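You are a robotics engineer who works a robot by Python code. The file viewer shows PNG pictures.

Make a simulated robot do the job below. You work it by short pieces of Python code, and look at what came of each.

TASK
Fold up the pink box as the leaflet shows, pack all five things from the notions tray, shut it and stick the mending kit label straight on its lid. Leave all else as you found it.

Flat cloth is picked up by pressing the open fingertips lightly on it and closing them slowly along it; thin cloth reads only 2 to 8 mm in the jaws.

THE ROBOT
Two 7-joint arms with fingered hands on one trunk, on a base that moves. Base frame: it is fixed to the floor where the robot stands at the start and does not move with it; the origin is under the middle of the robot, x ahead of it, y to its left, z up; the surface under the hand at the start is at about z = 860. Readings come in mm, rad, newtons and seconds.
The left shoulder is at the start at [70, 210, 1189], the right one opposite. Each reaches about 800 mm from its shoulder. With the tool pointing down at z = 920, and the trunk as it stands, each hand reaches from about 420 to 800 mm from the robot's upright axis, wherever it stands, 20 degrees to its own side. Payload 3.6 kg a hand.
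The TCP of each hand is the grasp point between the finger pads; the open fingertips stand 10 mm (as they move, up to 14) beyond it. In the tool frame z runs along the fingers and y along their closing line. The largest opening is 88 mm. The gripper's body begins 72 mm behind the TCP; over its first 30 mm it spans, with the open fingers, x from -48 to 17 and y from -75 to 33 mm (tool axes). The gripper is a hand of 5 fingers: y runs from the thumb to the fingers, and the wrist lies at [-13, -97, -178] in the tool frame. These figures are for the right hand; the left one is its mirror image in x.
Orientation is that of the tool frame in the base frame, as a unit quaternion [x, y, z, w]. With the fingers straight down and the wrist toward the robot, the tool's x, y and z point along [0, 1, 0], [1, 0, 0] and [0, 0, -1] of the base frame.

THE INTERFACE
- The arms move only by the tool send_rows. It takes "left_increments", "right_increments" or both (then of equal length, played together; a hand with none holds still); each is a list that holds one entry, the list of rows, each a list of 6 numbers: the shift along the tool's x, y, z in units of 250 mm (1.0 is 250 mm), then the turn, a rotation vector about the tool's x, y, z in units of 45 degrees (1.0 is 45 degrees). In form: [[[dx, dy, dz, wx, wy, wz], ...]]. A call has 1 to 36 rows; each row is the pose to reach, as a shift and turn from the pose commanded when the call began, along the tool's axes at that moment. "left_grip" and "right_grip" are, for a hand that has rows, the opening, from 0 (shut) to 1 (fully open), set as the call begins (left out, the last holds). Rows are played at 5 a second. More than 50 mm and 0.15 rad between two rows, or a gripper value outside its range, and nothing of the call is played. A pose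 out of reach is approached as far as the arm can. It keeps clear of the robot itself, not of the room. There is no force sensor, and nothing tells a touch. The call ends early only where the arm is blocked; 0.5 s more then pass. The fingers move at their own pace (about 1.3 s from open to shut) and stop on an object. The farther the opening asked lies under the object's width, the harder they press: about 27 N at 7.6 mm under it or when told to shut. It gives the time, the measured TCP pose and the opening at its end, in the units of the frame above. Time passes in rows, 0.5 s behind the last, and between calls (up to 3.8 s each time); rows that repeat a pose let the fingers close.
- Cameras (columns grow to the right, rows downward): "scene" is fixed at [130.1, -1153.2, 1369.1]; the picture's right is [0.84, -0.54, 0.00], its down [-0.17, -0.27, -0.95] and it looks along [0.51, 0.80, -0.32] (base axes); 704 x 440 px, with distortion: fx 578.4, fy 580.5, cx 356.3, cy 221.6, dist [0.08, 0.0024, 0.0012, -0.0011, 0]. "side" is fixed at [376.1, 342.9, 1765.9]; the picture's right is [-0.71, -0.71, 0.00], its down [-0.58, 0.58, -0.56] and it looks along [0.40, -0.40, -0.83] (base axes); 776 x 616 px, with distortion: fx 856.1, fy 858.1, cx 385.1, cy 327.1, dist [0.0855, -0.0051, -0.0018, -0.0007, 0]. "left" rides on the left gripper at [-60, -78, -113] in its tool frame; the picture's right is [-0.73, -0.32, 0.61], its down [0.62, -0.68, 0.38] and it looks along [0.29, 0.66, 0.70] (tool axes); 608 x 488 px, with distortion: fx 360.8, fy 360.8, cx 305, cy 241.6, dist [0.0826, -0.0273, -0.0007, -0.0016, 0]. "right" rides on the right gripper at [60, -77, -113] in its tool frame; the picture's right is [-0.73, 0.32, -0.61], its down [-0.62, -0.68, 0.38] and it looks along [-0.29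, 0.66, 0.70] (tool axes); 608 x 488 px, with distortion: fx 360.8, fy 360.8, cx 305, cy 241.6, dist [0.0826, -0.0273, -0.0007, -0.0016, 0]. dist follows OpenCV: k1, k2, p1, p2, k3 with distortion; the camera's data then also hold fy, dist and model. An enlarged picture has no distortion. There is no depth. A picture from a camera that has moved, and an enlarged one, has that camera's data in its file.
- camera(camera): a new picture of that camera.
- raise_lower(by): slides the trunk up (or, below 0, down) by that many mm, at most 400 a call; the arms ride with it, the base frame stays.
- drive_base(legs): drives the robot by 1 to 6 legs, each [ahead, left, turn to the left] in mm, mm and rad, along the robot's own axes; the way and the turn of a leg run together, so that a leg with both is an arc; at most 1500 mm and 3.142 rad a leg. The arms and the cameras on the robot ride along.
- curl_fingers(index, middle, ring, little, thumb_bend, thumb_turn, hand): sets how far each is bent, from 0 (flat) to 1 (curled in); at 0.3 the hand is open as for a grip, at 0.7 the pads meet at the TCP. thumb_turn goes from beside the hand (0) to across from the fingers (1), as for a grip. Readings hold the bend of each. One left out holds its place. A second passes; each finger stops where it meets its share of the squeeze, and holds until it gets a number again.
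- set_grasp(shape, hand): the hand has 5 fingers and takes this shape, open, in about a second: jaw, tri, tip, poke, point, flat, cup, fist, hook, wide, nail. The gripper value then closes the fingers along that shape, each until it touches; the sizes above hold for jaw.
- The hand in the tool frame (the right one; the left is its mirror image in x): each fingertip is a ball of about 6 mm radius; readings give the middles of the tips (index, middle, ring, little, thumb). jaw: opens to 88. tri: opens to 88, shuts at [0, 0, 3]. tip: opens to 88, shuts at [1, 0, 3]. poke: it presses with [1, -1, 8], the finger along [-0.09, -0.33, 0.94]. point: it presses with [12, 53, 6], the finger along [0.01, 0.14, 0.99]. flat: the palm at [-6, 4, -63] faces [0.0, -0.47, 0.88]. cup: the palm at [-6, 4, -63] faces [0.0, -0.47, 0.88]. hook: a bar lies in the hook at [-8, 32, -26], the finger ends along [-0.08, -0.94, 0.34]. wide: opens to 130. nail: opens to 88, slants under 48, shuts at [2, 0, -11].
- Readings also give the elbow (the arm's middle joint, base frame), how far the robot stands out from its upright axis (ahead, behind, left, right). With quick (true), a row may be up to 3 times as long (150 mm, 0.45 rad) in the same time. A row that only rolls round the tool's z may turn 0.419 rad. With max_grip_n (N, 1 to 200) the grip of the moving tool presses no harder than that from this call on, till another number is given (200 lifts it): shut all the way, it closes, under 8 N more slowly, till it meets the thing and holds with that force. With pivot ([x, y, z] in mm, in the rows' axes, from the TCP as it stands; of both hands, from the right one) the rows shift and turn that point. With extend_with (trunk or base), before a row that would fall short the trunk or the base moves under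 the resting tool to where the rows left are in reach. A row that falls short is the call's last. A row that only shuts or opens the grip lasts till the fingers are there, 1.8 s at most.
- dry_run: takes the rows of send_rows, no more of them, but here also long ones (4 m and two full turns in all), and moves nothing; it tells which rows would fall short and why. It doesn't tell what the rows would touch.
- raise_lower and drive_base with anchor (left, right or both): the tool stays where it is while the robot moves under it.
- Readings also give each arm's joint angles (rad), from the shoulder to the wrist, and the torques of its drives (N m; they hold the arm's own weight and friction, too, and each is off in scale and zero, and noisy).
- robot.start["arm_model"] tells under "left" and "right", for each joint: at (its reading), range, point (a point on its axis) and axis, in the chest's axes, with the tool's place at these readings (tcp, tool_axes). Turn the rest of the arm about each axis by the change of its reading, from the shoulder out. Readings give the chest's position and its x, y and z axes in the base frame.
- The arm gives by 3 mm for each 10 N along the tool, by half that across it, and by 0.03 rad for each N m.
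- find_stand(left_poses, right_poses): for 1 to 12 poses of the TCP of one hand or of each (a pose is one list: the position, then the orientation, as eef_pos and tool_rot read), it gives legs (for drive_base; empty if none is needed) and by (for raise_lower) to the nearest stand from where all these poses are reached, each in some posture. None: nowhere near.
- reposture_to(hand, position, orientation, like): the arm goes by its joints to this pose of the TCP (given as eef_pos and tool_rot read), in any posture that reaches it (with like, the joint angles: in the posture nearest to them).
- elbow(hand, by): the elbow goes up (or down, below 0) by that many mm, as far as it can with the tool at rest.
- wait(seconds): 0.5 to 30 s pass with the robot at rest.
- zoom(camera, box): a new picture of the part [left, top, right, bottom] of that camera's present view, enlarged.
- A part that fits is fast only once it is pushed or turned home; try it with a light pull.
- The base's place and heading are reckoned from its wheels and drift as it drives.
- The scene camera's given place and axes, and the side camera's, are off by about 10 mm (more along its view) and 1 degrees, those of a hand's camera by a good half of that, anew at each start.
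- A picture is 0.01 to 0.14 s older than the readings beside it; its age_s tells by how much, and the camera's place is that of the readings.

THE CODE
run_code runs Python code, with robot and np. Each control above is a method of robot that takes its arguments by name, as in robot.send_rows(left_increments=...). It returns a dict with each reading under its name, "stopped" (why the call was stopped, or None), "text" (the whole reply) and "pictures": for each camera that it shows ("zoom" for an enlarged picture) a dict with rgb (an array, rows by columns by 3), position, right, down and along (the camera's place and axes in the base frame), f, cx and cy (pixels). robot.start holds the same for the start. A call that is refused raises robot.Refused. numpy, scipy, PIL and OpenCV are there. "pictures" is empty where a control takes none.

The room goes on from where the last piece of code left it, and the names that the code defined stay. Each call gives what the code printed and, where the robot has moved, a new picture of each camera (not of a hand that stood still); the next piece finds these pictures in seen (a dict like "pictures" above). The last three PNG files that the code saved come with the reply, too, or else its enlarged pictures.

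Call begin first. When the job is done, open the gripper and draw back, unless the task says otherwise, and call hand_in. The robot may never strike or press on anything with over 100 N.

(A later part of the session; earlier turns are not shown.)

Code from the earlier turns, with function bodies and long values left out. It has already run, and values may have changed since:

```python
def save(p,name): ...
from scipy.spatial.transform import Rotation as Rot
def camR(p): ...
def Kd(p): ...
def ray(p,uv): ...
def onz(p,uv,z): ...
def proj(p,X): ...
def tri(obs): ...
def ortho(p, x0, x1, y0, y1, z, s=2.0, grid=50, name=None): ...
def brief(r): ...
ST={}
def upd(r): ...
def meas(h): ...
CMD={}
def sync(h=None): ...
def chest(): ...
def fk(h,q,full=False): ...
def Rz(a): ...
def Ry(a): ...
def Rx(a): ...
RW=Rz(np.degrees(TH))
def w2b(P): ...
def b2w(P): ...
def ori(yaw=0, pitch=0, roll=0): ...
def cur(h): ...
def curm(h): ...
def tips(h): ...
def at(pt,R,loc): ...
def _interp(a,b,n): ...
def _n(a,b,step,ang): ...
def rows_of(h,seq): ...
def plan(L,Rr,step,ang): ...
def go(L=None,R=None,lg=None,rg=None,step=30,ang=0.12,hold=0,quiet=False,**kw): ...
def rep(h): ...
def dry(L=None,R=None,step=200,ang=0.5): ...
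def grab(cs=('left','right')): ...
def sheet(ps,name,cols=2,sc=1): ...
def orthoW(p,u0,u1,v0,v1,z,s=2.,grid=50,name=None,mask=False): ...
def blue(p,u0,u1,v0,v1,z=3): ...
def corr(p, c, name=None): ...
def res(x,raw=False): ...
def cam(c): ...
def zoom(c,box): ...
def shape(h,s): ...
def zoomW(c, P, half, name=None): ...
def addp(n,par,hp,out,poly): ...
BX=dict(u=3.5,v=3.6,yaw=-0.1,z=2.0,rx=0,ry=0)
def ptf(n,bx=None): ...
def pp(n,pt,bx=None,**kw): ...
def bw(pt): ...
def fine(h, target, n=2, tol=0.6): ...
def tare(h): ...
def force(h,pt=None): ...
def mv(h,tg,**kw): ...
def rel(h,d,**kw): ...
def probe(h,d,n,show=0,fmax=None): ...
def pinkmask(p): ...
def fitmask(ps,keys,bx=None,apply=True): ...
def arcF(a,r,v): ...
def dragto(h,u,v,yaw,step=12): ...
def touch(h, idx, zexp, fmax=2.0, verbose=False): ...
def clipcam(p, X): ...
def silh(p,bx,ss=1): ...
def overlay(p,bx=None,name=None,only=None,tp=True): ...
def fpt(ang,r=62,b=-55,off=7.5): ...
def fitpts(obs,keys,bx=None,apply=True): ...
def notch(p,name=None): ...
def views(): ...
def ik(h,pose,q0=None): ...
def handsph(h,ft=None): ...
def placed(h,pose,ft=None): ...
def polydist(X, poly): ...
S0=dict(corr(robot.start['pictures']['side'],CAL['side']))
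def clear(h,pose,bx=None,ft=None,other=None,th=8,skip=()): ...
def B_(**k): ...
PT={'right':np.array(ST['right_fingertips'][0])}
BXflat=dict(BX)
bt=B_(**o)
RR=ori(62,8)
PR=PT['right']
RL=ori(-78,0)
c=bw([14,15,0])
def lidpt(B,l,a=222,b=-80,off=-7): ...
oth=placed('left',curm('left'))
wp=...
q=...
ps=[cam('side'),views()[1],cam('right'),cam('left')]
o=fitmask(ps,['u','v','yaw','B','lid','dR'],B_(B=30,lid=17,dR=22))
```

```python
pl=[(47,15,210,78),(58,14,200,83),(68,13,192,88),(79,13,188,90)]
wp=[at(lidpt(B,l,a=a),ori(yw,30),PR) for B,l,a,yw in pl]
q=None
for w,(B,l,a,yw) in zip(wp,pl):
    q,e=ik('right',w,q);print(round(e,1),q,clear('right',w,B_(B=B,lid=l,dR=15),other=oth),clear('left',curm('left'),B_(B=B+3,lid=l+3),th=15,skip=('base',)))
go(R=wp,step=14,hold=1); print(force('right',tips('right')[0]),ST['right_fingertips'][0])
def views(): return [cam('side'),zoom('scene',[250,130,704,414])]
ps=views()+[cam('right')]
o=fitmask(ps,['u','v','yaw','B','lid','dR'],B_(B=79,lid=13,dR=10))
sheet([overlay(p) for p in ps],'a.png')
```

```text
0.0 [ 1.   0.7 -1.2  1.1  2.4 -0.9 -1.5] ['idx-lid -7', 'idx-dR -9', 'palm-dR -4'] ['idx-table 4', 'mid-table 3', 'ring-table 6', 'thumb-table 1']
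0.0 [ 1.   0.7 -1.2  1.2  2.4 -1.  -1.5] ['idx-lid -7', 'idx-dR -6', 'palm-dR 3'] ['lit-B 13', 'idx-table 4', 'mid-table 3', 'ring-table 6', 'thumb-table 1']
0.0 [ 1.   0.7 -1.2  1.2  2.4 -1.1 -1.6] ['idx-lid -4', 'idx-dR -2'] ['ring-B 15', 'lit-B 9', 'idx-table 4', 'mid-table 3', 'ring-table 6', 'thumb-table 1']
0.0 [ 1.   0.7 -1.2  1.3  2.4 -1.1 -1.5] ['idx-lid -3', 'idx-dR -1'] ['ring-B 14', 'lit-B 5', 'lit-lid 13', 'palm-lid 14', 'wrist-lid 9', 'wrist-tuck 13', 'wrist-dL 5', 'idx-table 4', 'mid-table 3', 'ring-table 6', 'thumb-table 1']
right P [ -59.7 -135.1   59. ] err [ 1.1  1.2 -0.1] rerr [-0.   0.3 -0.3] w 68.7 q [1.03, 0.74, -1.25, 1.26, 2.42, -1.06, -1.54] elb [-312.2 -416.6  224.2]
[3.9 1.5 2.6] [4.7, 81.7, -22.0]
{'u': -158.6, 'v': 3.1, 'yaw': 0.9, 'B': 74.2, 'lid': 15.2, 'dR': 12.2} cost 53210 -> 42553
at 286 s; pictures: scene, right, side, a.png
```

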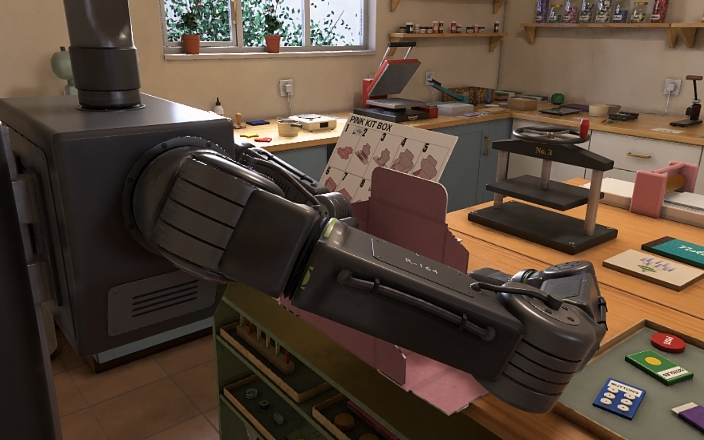

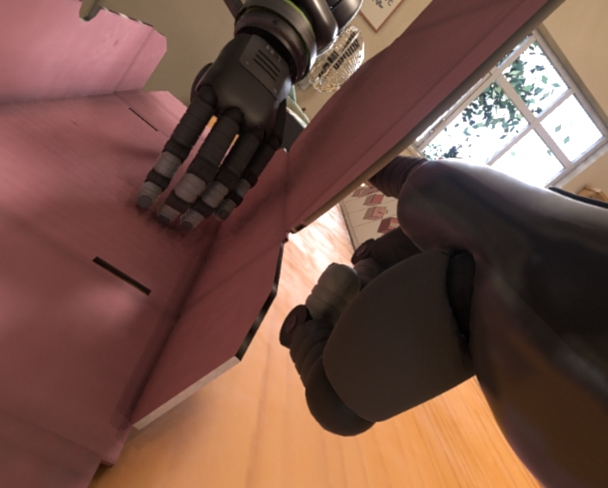

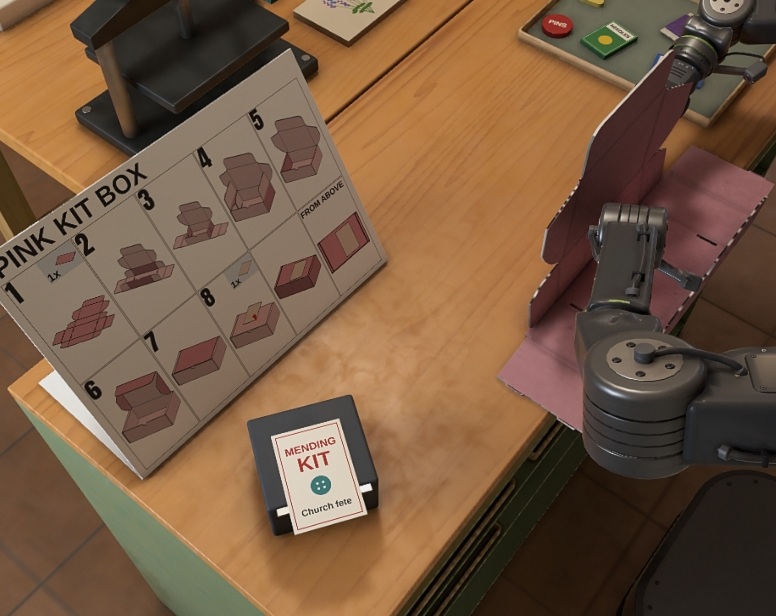

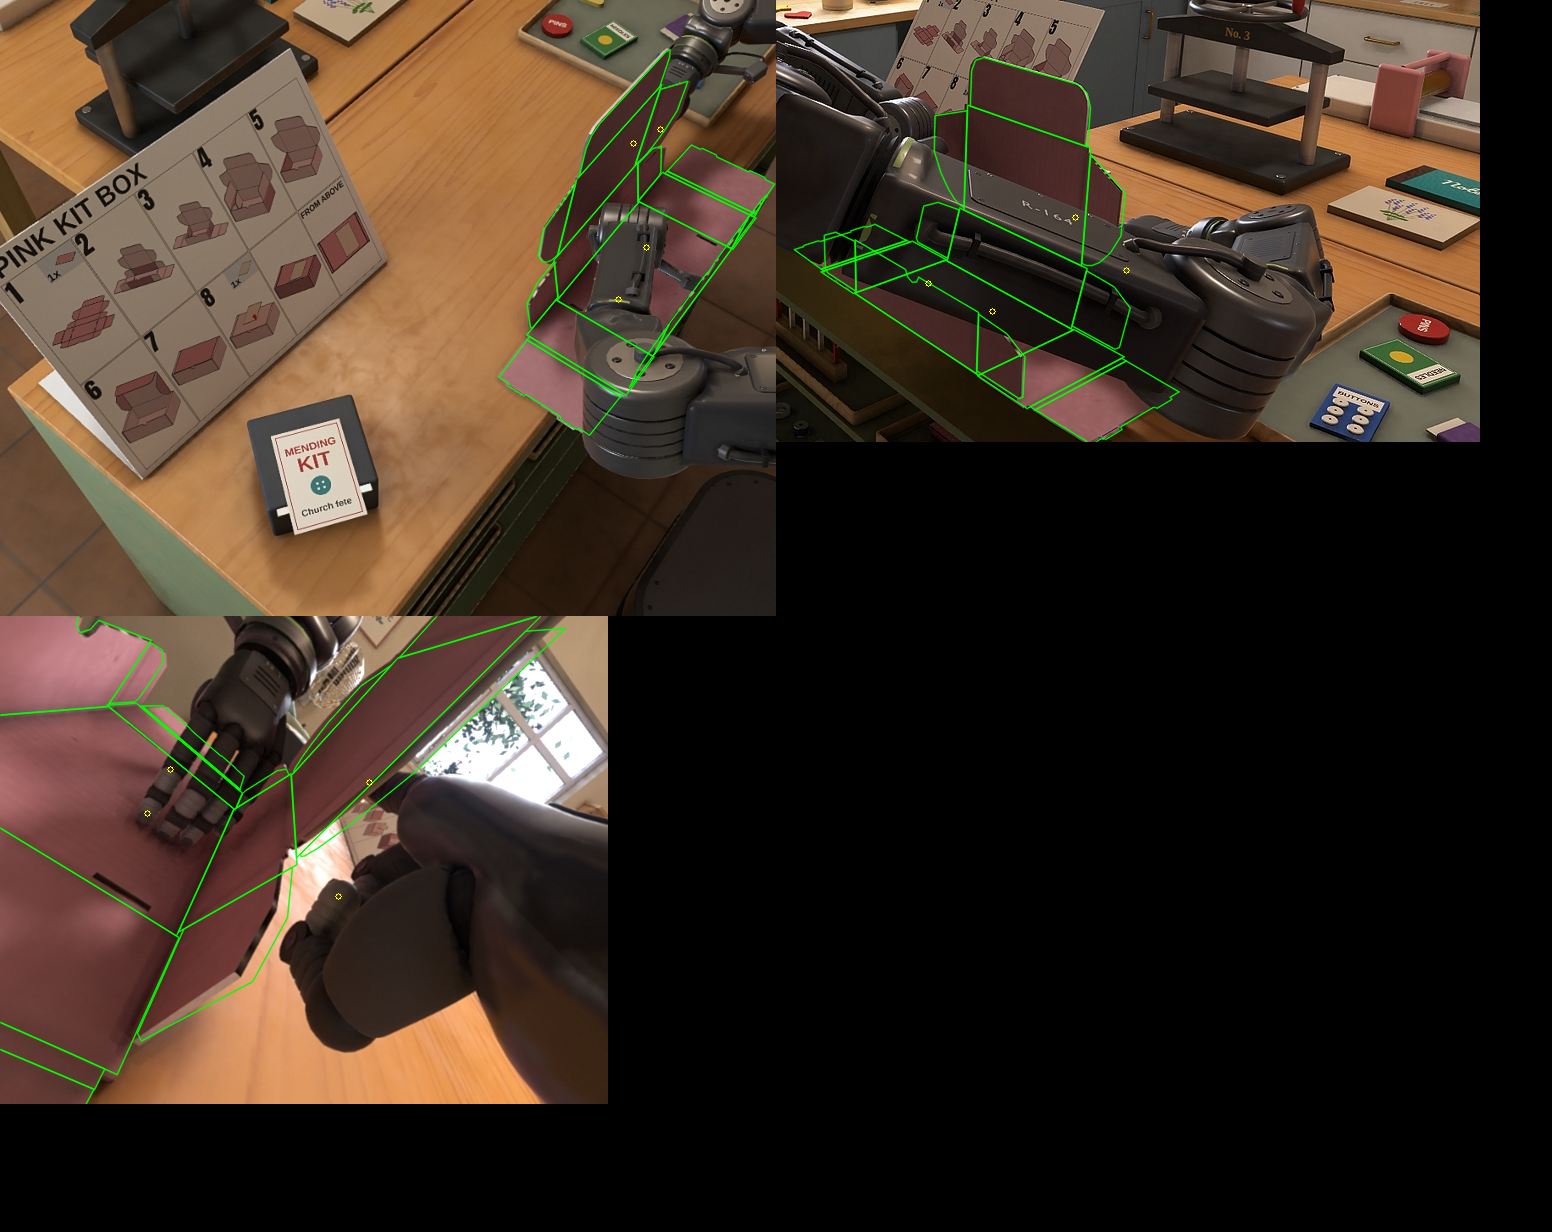

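```python
pl=[(66,10,192,88,-80),(55,5,195,83,-80),(44,0,200,78,-80),(34,-3,200,75,-85),(30,-3,200,72,-130),(30,-3,200,65,-190)]
wp=[at(lidpt(B,l,a=a,b=b),ori(yw,28),PR) for B,l,a,yw,b in pl]
print([clear('right',w,B_(B=40,lid=-2,dR=0)) for w in wp[3:]])
go(R=wp,step=16,hold=1)
ps=views()+[cam('right')]
o=fitmask(ps,['u','v','yaw','B','lid','dR'],B_(B=42,lid=0,dR=0))
sheet([overlay(p) for p in ps],'a.png')
```

```text
[['idx-dR -4', 'mid-dR 2', 'palm-dR -4'], ['thumb-table 8'], ['thumb-table 8', 'thumb-tray -9']]
right P [  15.7 -244.2    3.3] err [0.6 0.2 3.3] rerr [-0.6  0.  -0.3] w 66.9 q [0.94, 0.73, -1.15, 0.92, 2.45, -0.92, -1.62] elb [-320.2 -414.3  206.5]
{'u': -157.1, 'v': 3.0, 'yaw': 0.6, 'B': 44.3, 'lid': 9.2, 'dR': -6.5} cost 67712 -> 60364
at 292 s; pictures: scene, right, side, a.png
```

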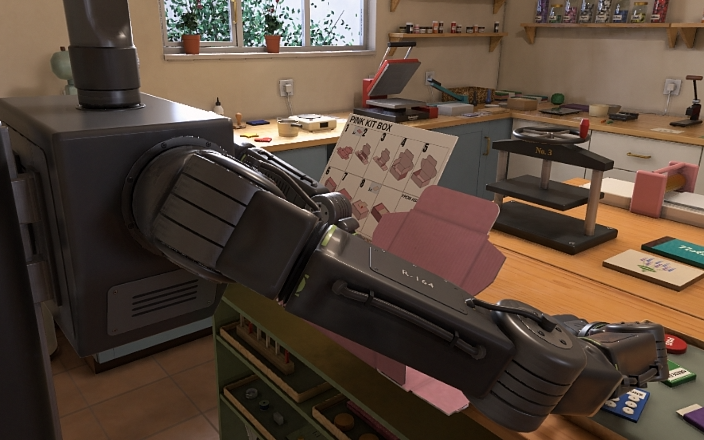

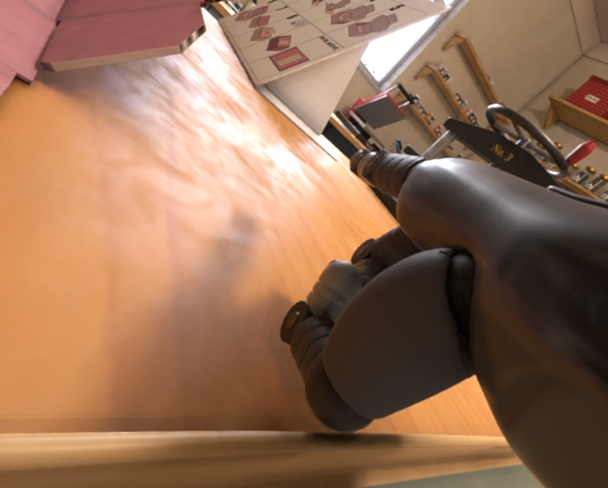

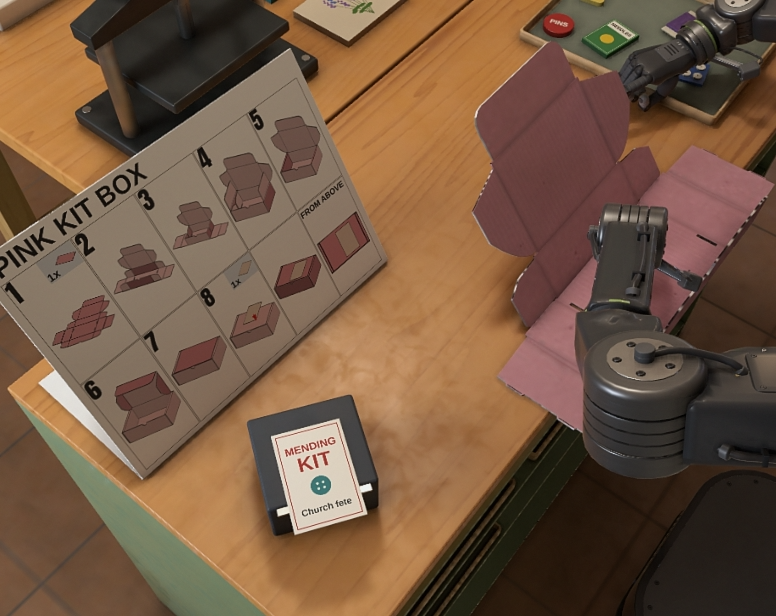

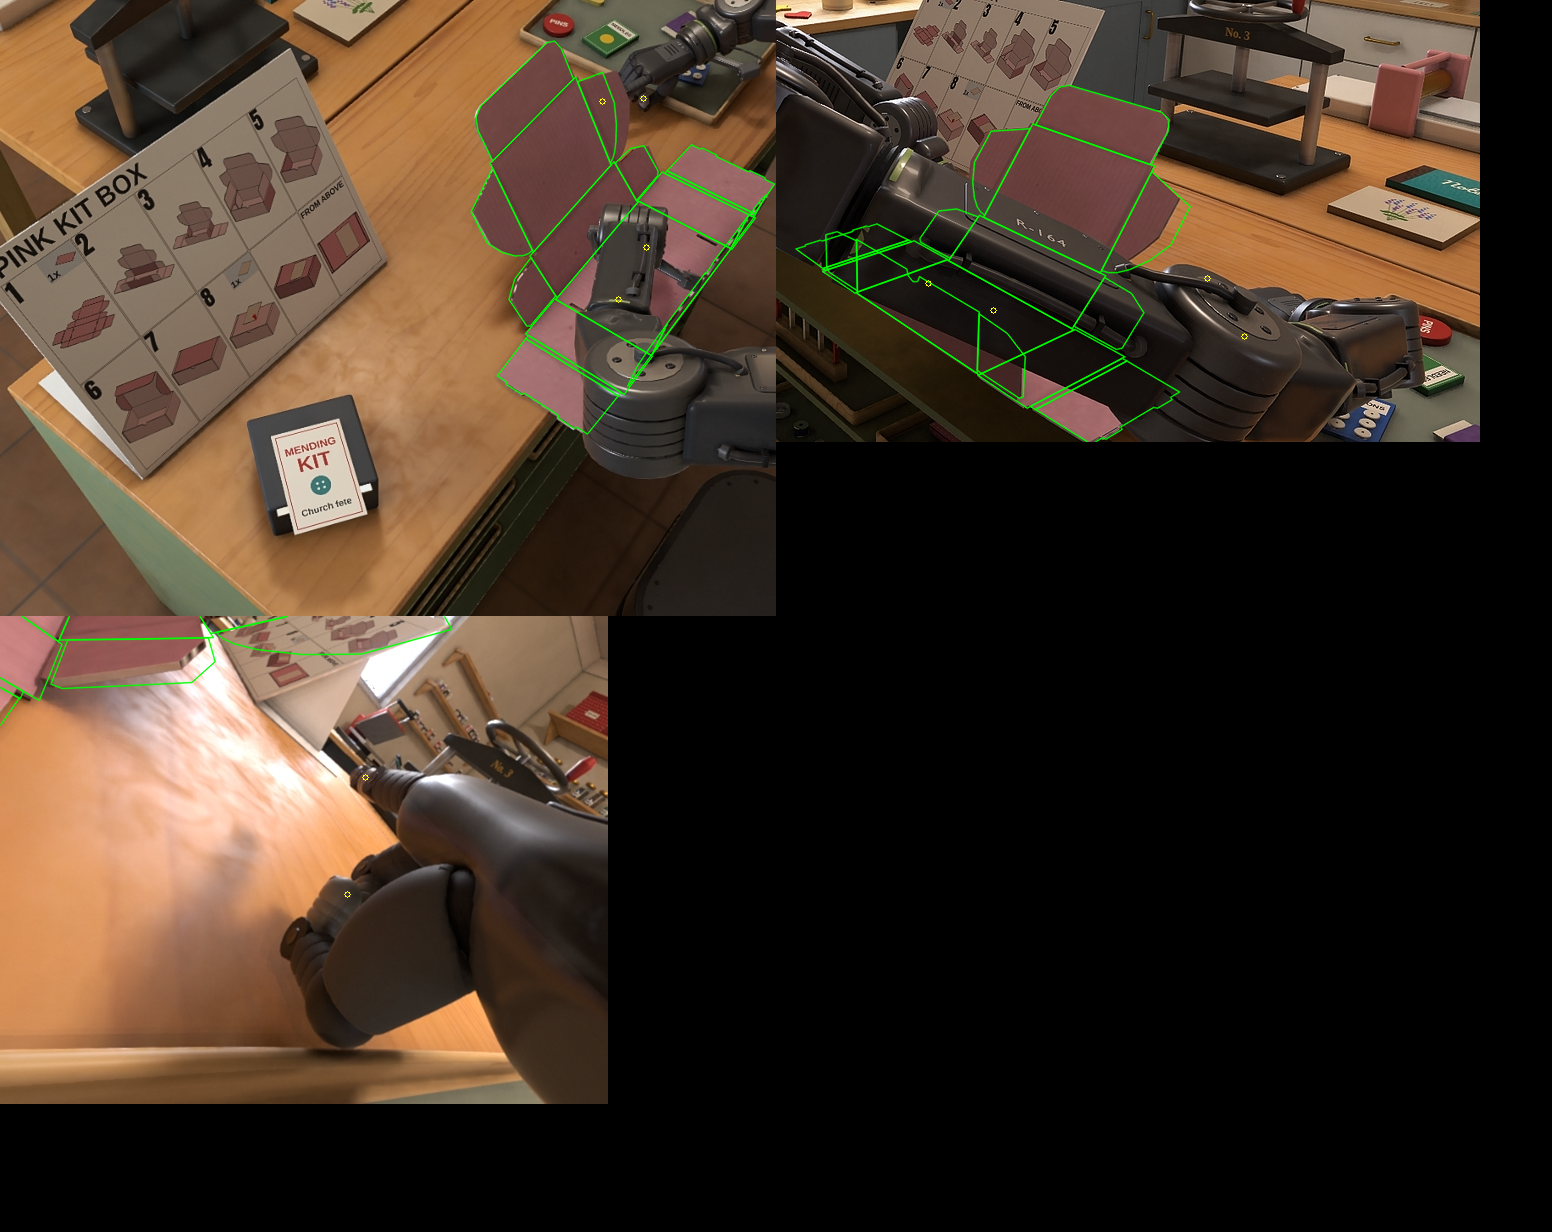

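```python
rel('right',[0,4,70],quiet=True)
def chk(h,wp,bx=None,other=None,th=6,ft=None,skip=(),n_step=12):
    seq=plan(wp if h=='left' else None,wp if h=='right' else None,n_step,0.12)[h]; worst={}
    for k,w in enumerate(seq):
        for s_ in clear(h,w,bx,ft=ft,other=other,th=th,skip=skip):
            a,b=s_.split(); 
            if a not in worst or float(b)<worst[a][0]: worst[a]=(float(b),k)
    return worst
def safe(h,wp,allow=(),lim=2,bx=None,**kw):
    o='left' if h=='right' else 'right'
    w=chk(h,wp,bx,other=placed(o,curm(o)))
    bad={k:v for k,v in w.items() if v[0]<lim and not any(a in k for a in allow)}
    if bad: print('NOT MOVED',h,bad); raise RuntimeError('clearance')
    return mv(h,wp,**kw)
safe('right',[([-60,-260,130],ori(45,10))])
safe('left',[(cur('left')[0]+[0,0,100],cur('left')[1]),([-200,170,130],ori(-45,0))],allow=('base','table'))
ps=views()+[cam('right'),cam('left')]
o=fitmask(ps,['u','v','yaw','B','lid','dR','dL','tuck'],B_(dR=12))
sheet([overlay(p) for p in ps],'a.png')
S2=ps[0]
print('tray corner now',b2w(onz(S0,[(712,122)],880)))
za=zoom('side',[510,0,776,150]); save(za,'b.png')
```

```text
right P [ -57.5 -259.7  131.9] err [2.5 0.3 1.9] rerr [-0.3 -0.  -0. ] w 68.3 q [1.37, 1.19, -1.5, 1.82, 1.65, -0.67, -0.25] elb [-393.  -506.9  317.1]
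left P [-196.4  168.7  127.2] err [ 3.6 -1.3 -2.8] rerr [ 0.3 -0.  -0.1] w 86.8 q [1.69, 1.34, -1.84, 2.38, 1.25, -0.82, 0.36] elb [-424.6  478.7  348.3]
{'u': -157.9, 'v': 5.1, 'yaw': 0.3, 'B': 46.5, 'lid': 5.4, 'dR': 12.9, 'dL': 2.3, 'tuck': 1.6} cost 45027 -> 42076
tray corner now [[ -97.  -286.5   20. ]]
at 301 s; pictures: scene, right, left, side, a.png, b.png
```

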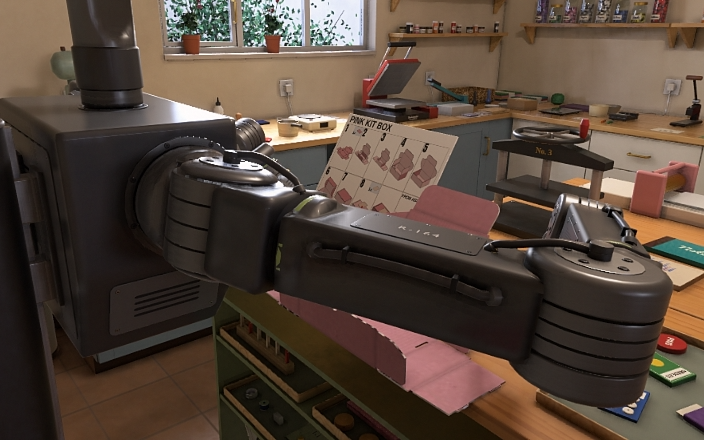

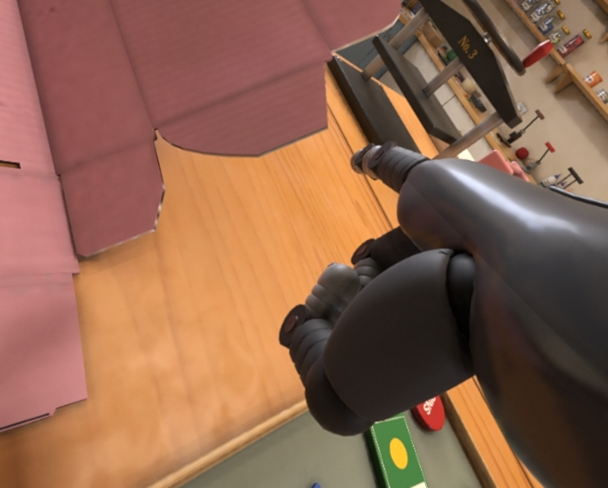

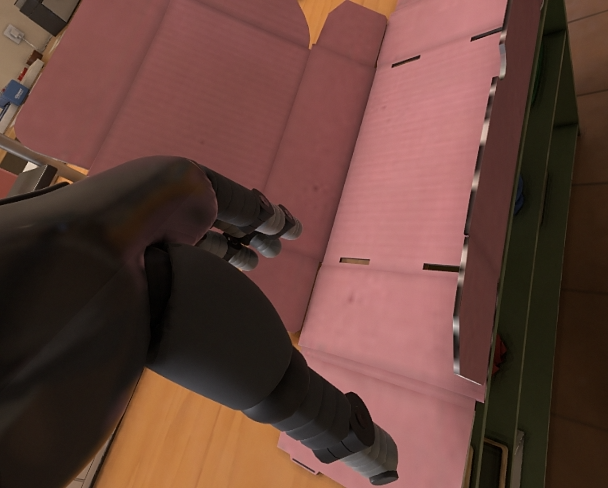

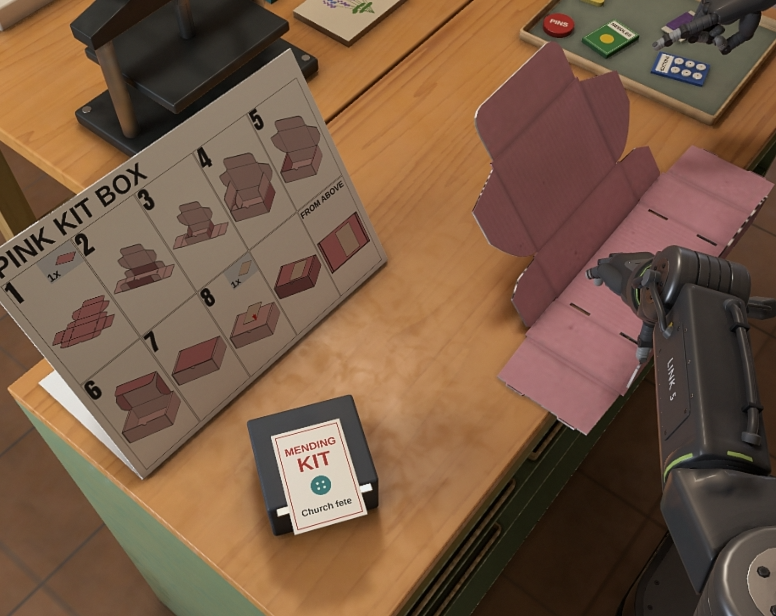

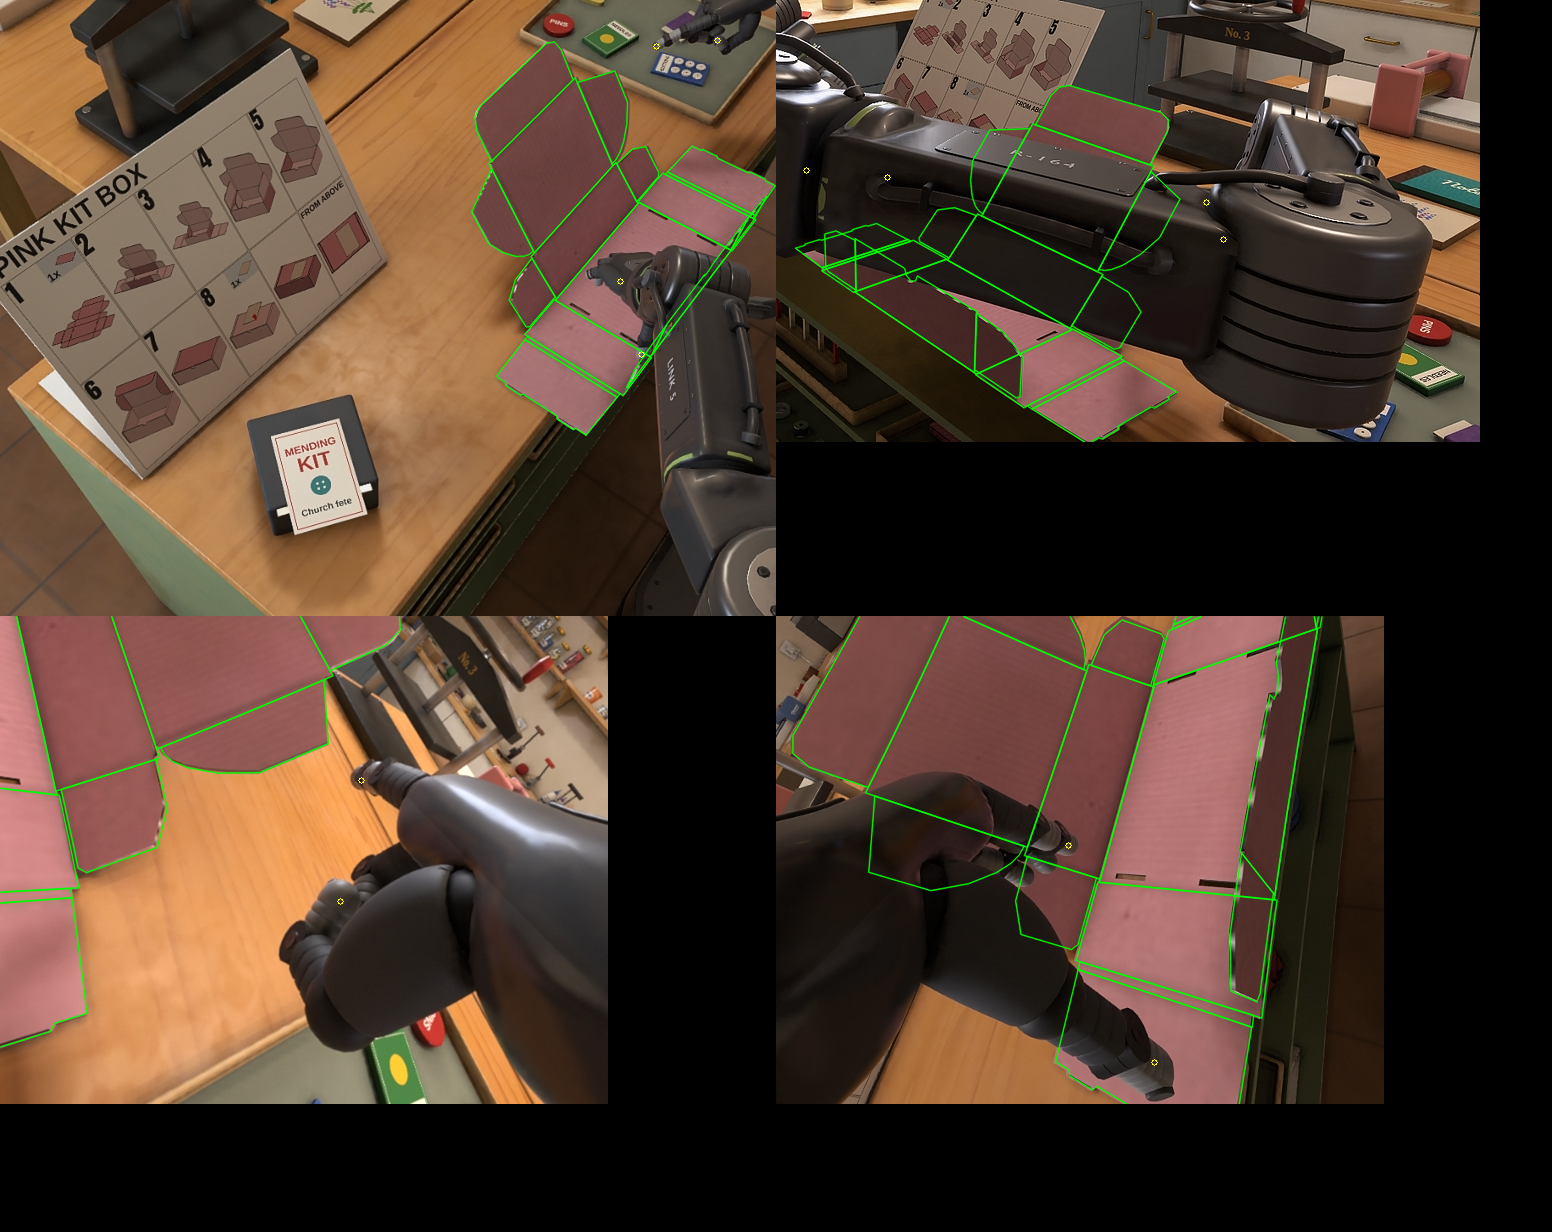

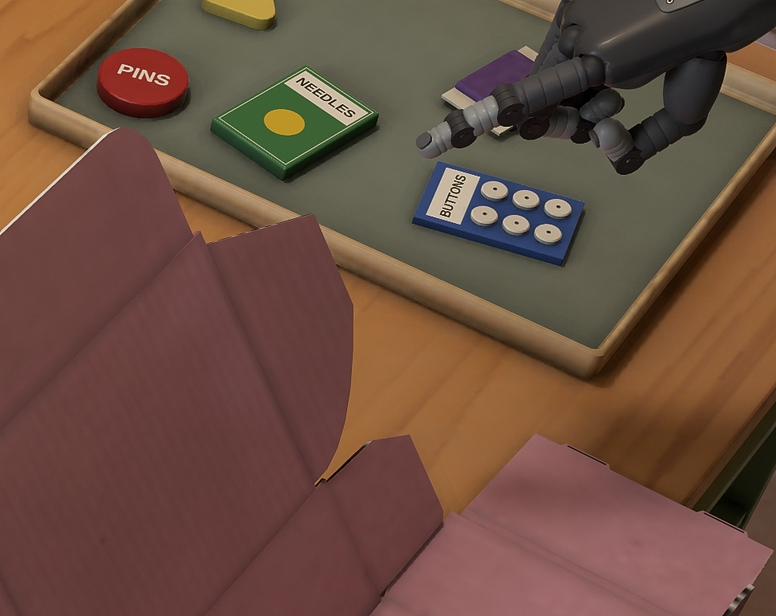

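```python
def pointer(h):
    upd(robot.set_grasp(shape='poke',hand=h)); upd(robot.curl_fingers(hand=h,index=0.0)); upd(robot.wait(seconds=1.5)); print(h,ST[h+'_fingertips'])
pointer('left')
PT={'right':np.array([9.5,81.5,-21.5]),'left':np.array([-9.5,81.5,-21.5])}
RL=ori(-45,0);RR=ori(45,0)
def both(Lw,Rw,allow=(),lim=2,bx=None,step=30,**kw):
    seq=plan(Lw,Rw,15,0.12); bad={}
    for a,b in zip(seq['left'],seq['right']):
        for h,w,o in (('left',a,placed('right',b)),('right',b,None)):
            for s_ in clear(h,w,bx,other=o,th=lim):
                k,v=s_.split()
                if not any(x in k for x in allow): bad[h+':'+k]=min(float(v),bad.get(h+':'+k,99))
    if bad: print('NOT MOVED',bad); raise RuntimeError('clearance')
    return go(L=Lw,R=Rw,step=step,**kw)
Lw=[at([-248,80,130],RL,PT['left']),at([-248,80,25],RL,PT['left'])];Rw=[at([-248,-72,130],RR,PT['right']),at([-248,-72,25],RR,PT['right'])]
print(dry(L=Lw,R=Rw).split('\n')[0])
both(Lw,Rw,hold=1)
print(tips('left')[0],tips('right')[0])
tl,tr=tips('left')[0],tips('right')[0]
go(L=(cur('left')[0]+[-166-tl[0],0,0],RL),R=(cur('right')[0]+[-166-tr[0],0,0],RR),step=10,hold=1)
print(tips('left')[0],tips('right')[0])
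BX.update(u=-88,yaw=0)
go(L=[(cur('left')[0]+[-20,0,0],RL),(cur('left')[0]+[-20,40,110],RL)],R=[(cur('right')[0]+[-20,0,0],RR),(cur('right')[0]+[-20,-40,110],RR)],quiet=True)
ps=views()+[cam('right'),cam('left')]
o=fitmask(ps,['u','v','yaw','B','lid','F'])
sheet([overlay(p) for p in ps],'a.png')
```

```text
left [[-7.1, 49.0, 1.4], [7.8, -2.8, -39.5], [21.2, -5.8, -46.2], [30.9, -7.2, -50.5], [-6.0, -0.8, -34.0]]
left hand would fall short: row 1, 2, 3 (row 1: joint 4 at its end (1 is at the shoulder); short by 16.0 mm and 0.0 rad; the last pose is in reach with the trunk moved by 50.0 mm; with extend_with the robot looks for a place from which the rows are in reach)
left P [-232.7  159.4  120.8] err [ 66.2  15.1 117.3] rerr [ 0.1 -0.1 -0.1] w 66.2 q [1.65, 1.38, -1.85, 2.51, 1.13, -0.84, 0.47] elb [-437.6  487.4  341.5]
right P [-166.3 -203.9  120.9] err [132.6 -67.5 117.4] rerr [ 4.  -4.1 -0.1] w 67.9 q [1.34, 1.31, -1.52, 2.29, 1.21, -0.76, 0.3] elb [-422.9 -517.3  318.8]
[-182.9   96.9  138.9] [-117.9 -141.5  149.9]
left P [-215.2  159.8  122.6] err [ 66.8  15.4 119.1] rerr [ 0.1 -0.1 -0.1] w 68.3 q [1.65, 1.35, -1.84, 2.45, 1.18, -0.84, 0.44] elb [-430.   485.9  344.7]
right P [-211.3 -203.7  116.8] err [135.7 -67.4 113.3] rerr [ 4.1 -4.1 -0.1] w 68.0 q [1.29, 1.41, -1.52, 2.45, 1.1, -0.75, 0.39] elb [-453.3 -530.8  322.7]
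[-163.8   94.3  144.2] [-162.9 -141.4  145.9]
{'u': -157.5, 'v': 4.1, 'yaw': 0.2, 'B': 42.1, 'lid': 12.6, 'F': 119.0} cost 172776 -> 42624
at 310 s; pictures: scene, right, left, side, a.png
```

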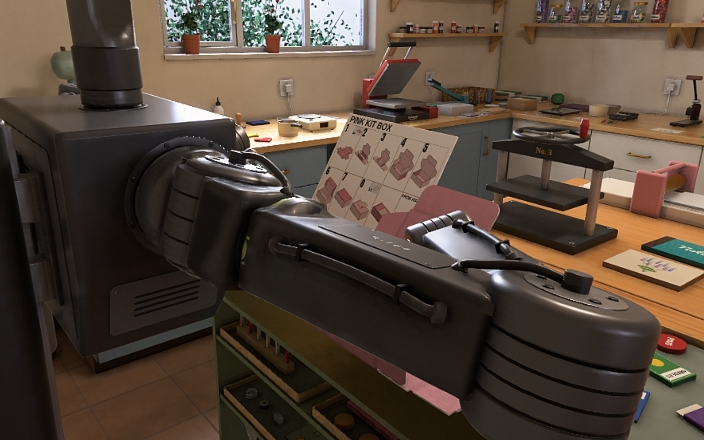

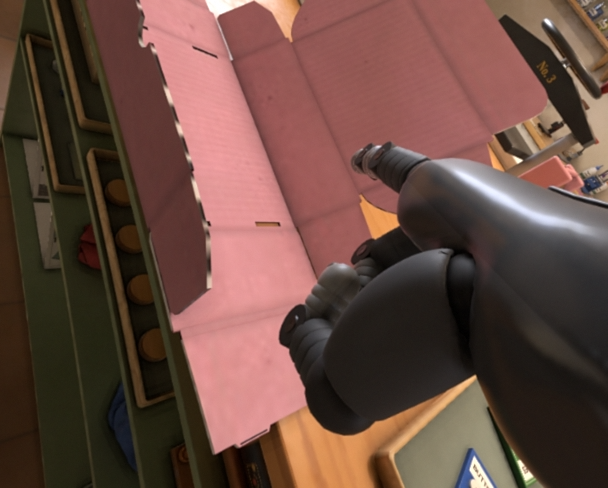

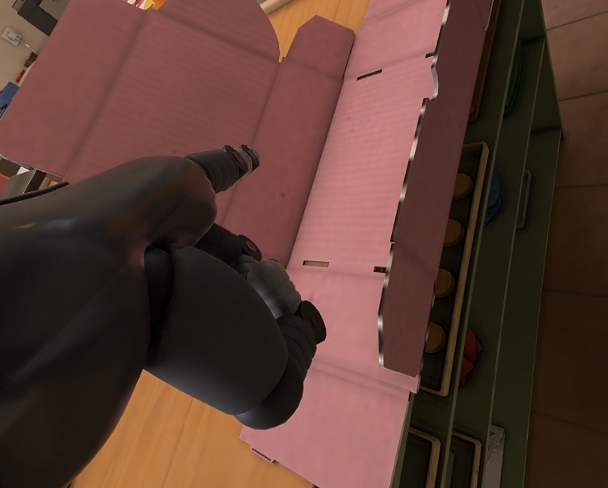

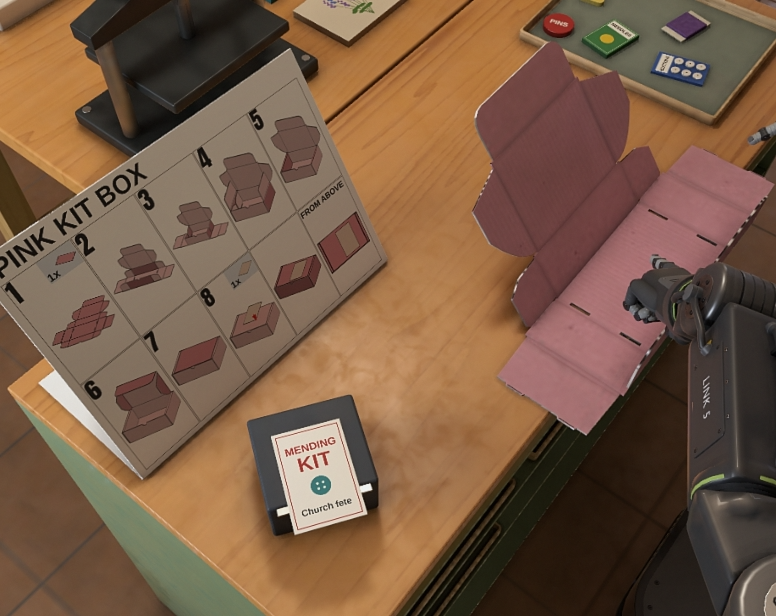

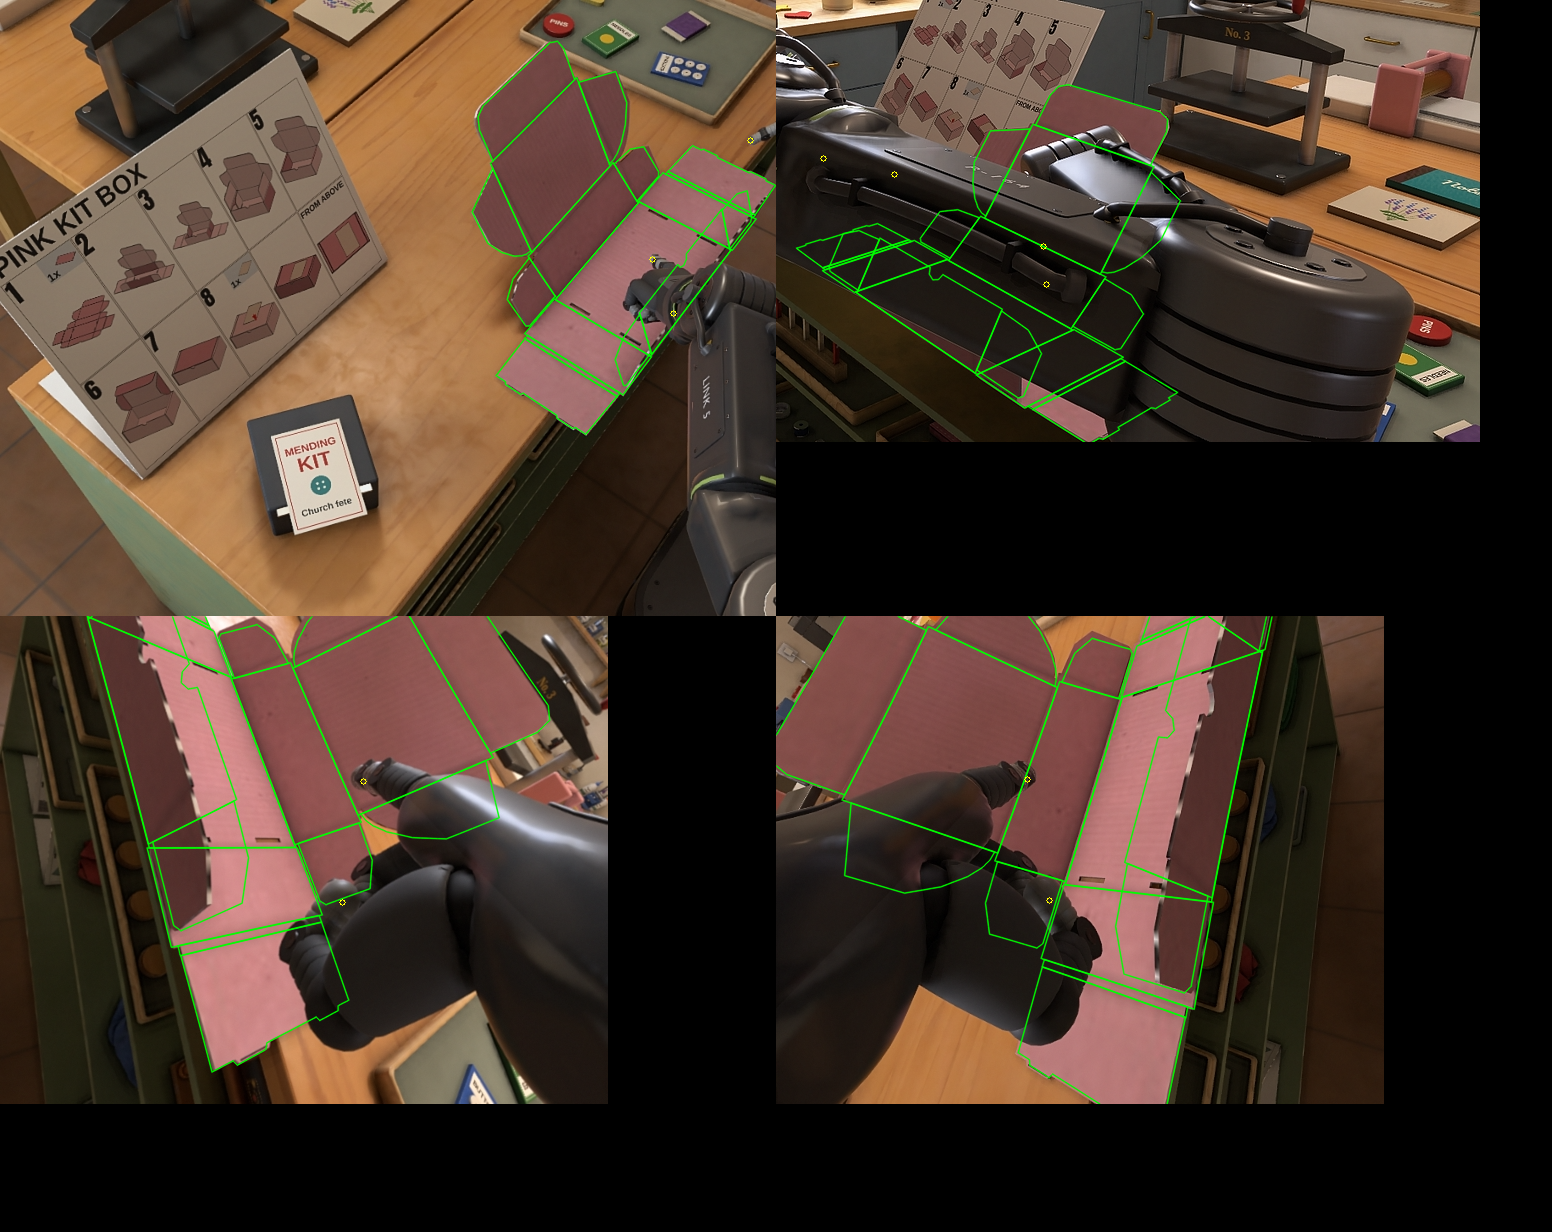

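```python
BX.update(F=90,B=46.5,lid=5.4)
sync()
def go(L=None,R=None,lg=None,rg=None,step=30,ang=0.12,hold=0,quiet=False,check=True,tol=16,**kw):
    seq=plan(L,R,step,ang)
    for h in seq: seq[h]+=[seq[h][-1]]*hold
    N=len(next(iter(seq.values()))); i=0; ok=True
    while i<N:
        j=min(N,i+36)
        for h in seq:
            for k in range(i,j):
                if Rot.from_matrix(cur(h)[1].T@seq[h][k][1]).magnitude()>2.0: j=max(k,i+1);break
        a={}
        for h in seq: a[h+'_increments']=[[[float(x) for x in row] for row in rows_of(h,seq[h][i:j])]]
        if check and max(np.linalg.norm(seq[h][k][0]-cur(h)[0])+100*Rot.from_matrix(cur(h)[1].T@seq[h][k][1]).magnitude() for h in seq for k in range(i,j))>12:
            t=robot.dry_run(**a)['text']
            if 'every row is in reach' not in t: print(t.split('\n')[0]); raise RuntimeError('reach')
        a.update(kw)
        if lg is not None: a['left_grip']=lg
        if rg is not None: a['right_grip']=rg
        r=upd(robot.send_rows(**a)); globals()['LAST']=r
        for h in seq: CMD[h]=(w2b(seq[h][j-1][0]),RW@seq[h][j-1][1])
        far=[h for h in seq if np.linalg.norm(CMD[h][0]-meas(h)[0])>tol]
        if r['stopped'] or far:
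            print('STOPPED:',r['stopped'],far,[l for l in r['text'].split('\n') if not l.startswith(('left_','right_','chest','robot x','stands','trunk','time'))])
            for h in seq: rep(h); sync(h)
            raise RuntimeError('stopped')
        i=j
    if not quiet:
        for h in seq: rep(h)
    return ok
def trunk(by,**kw):
    r=upd(robot.raise_lower(by=by,**kw)); sync(); print('trunk',r['stopped'],r['chest position'])
print([l for l in LAST['text'].split('\n') if not l.startswith(('left_','right_'))])
trunk(90)
print(ST['left_fingertips'][0],ST['right_fingertips'][0])
RL=ori(-50,-5);RR=ori(50,-5)
Lw=[at([-244,80,130],RL,PT['left']),at([-244,80,25],RL,PT['left'])];Rw=[at([-244,-72,130],RR,PT['right']),at([-244,-72,25],RR,PT['right'])]
both(Lw,Rw,hold=1)
print(tips('left')[0],tips('right')[0])
```

```text
['time_s: 309.7', 'left hand out of reach, approached as far as the arm can: row 1 (row 1: joint 4 at its end (1 is at the shoulder); short by 4.0 mm and 0.0 rad)', "left joints allow a turn about the tool's z of: [3.491, 0.0]", "right joints allow a turn about the tool's z of: [0.0, -3.665]", 'trunk travel left (down, up): [-738.0, 202.0]', 'robot x, y, heading: [202.3, -463.5, 0.111]', 'stands out: [425.0, 267.0, 572.0, 576.0]', 'chest position: [200.9, -465.2, 1204.1]', 'chest axes: [[0.9943, 0.1069, -0.0012], [-0.1069, 0.9943, 0.0], [0.0012, 0.0001, 1.0]]']
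trunk None [201.6, -465.4, 1292.7]
[-9.8, 82.6, -21.7] [10.0, 80.8, -21.0]
left hand would fall short: row 1, 2, 3, 4, 5 (row 1: joint 4 at its end (1 is at the shoulder); short by 12.0 mm and 0.017 rad; another posture of the arm reaches the last pose; with extend_with the robot looks for a place from which the rows are in reach)
Traceback (most recent call last):
  File "code48", line 39, in <module>
    both(Lw,Rw,hold=1)
    ~~~~^^^^^^^^^^^^^^
  File "code47", line 15, in both
    return go(L=Lw,R=Rw,step=step,**kw)
  File "code48", line 17, in go
    if 'every row is in reach' not in t: print(t.split('\n')[0]); raise RuntimeError('reach')
                                                                  ^^^^^^^^^^^^^^^^^^^^^^^^^^^
RuntimeError: reach
at 312 s; pictures: scene, right, left, side
```

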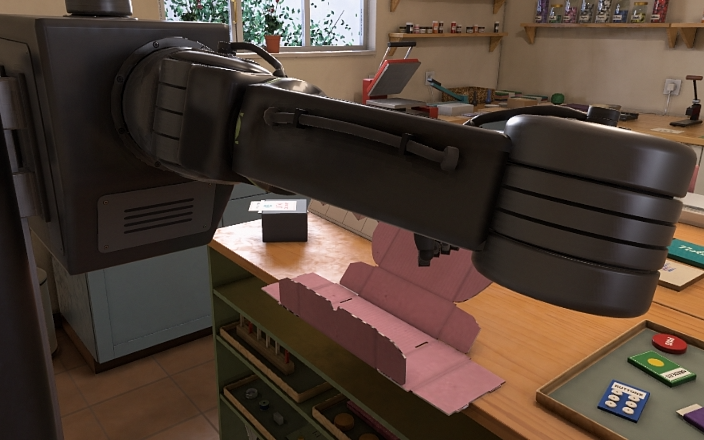

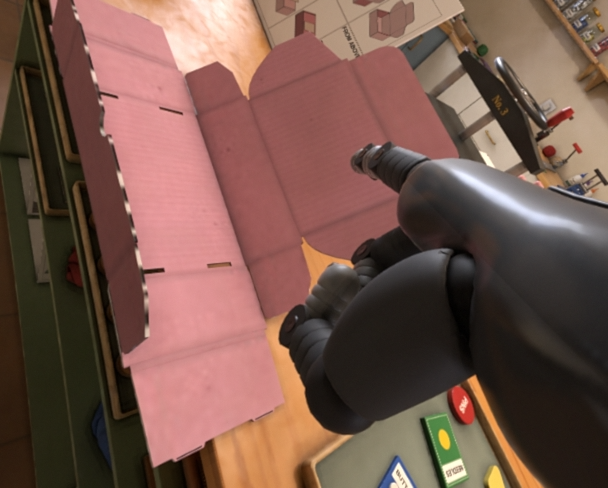

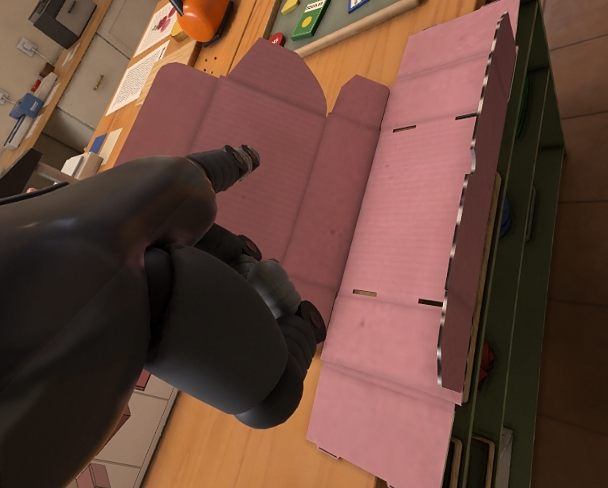

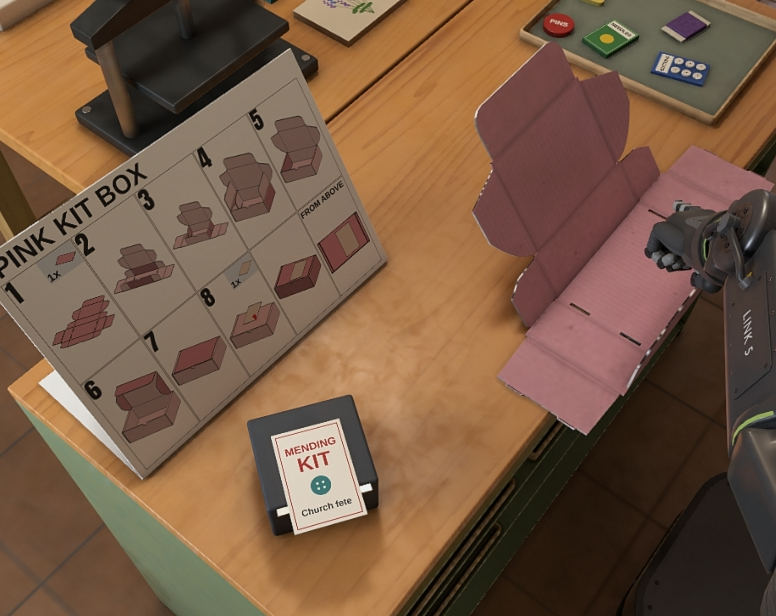

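```python
RL=ori(-58,-5);RR=ori(58,-5)
Lw=[at([-195,90,150],RL,PT['left']),at([-244,80,100],RL,PT['left']),at([-244,80,25],RL,PT['left'])];Rw=[at([-195,-90,150],RR,PT['right']),at([-244,-72,100],RR,PT['right']),at([-244,-72,25],RR,PT['right'])]
both(Lw,Rw,hold=1)
tl,tr=tips('left')[0],tips('right')[0]; print(tl,tr)
print(clear('left',(cur('left')[0]+[9,0,0],RL)),clear('right',(cur('right')[0]+[9,0,0],RR)))
go(L=(cur('left')[0]+[-166-tl[0],0,0],RL),R=(cur('right')[0]+[-166-tr[0],0,0],RR),step=10,hold=1)
print(tips('left')[0],tips('right')[0])
BX.update(u=-88,yaw=0)
go(L=[(cur('left')[0]+[-20,0,0],RL),(cur('left')[0]+[-20,40,110],RL)],R=[(cur('right')[0]+[-20,0,0],RR),(cur('right')[0]+[-20,-40,110],RR)],quiet=True)
ps=views()+[cam('right'),cam('left')]
o=fitmask(ps,['u','v','yaw','B','lid'])
sheet([overlay(p) for p in ps],'a.png')
```

```text
NOT MOVED {'left:lit-eFL': 1.0}
Traceback (most recent call last):
  File "code49", line 4, in <module>
    both(Lw,Rw,hold=1)
    ~~~~^^^^^^^^^^^^^^
  File "code47", line 14, in both
    if bad: print('NOT MOVED',bad); raise RuntimeError('clearance')
                                    ^^^^^^^^^^^^^^^^^^^^^^^^^^^^^^^
RuntimeError: clearance
at 312 s; pictures: none, as the robot has not moved
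```

```python
RL=ori(-38,-5);RR=ori(38,-5)
Lw=[at([-190,90,150],ori(-48,-5),PT['left']),at([-244,82,92],RL,PT['left']),at([-244,82,25],RL,PT['left'])];Rw=[at([-190,-90,150],ori(48,-5),PT['right']),at([-244,-74,92],RR,PT['right']),at([-244,-74,25],RR,PT['right'])]
print(clear('left',(Lw[-1][0]+[9,0,0],RL)),clear('right',(Rw[-1][0]+[9,0,0],RR)))
both(Lw,Rw,hold=1)
tl,tr=tips('left')[0],tips('right')[0]; print(tl,tr)
go(L=(cur('left')[0]+[-166-tl[0],0,0],RL),R=(cur('right')[0]+[-166-tr[0],0,0],RR),step=10,hold=1)
print(tips('left')[0],tips('right')[0])
BX.update(u=-88,yaw=0)
go(L=[(cur('left')[0]+[-20,0,0],RL),(cur('left')[0]+[-20,40,100],RL)],R=[(cur('right')[0]+[-20,0,0],RR),(cur('right')[0]+[-20,-40,100],RR)],quiet=True)
ps=views()+[cam('right'),cam('left')]
o=fitmask(ps,['u','v','yaw','B','lid'])
sheet([overlay(p) for p in ps],'a.png')
```

```text
['idx-F -0'] ['idx-F 2']
left hand would fall short: row 7 (row 7: joint 4 at its end (1 is at the shoulder); short by 12.0 mm and 0.017 rad; another posture of the arm reaches the last pose; with extend_with the robot looks for a place from which the rows are in reach)
Traceback (most recent call last):
  File "code50", line 5, in <module>
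    both(Lw,Rw,hold=1)
    ~~~~^^^^^^^^^^^^^^
  File "code47", line 15, in both
    return go(L=Lw,R=Rw,step=step,**kw)
  File "code48", line 17, in go
    if 'every row is in reach' not in t: print(t.split('\n')[0]); raise RuntimeError('reach')
                                                                  ^^^^^^^^^^^^^^^^^^^^^^^^^^^
RuntimeError: reach
at 312 s; pictures: scene, side
```

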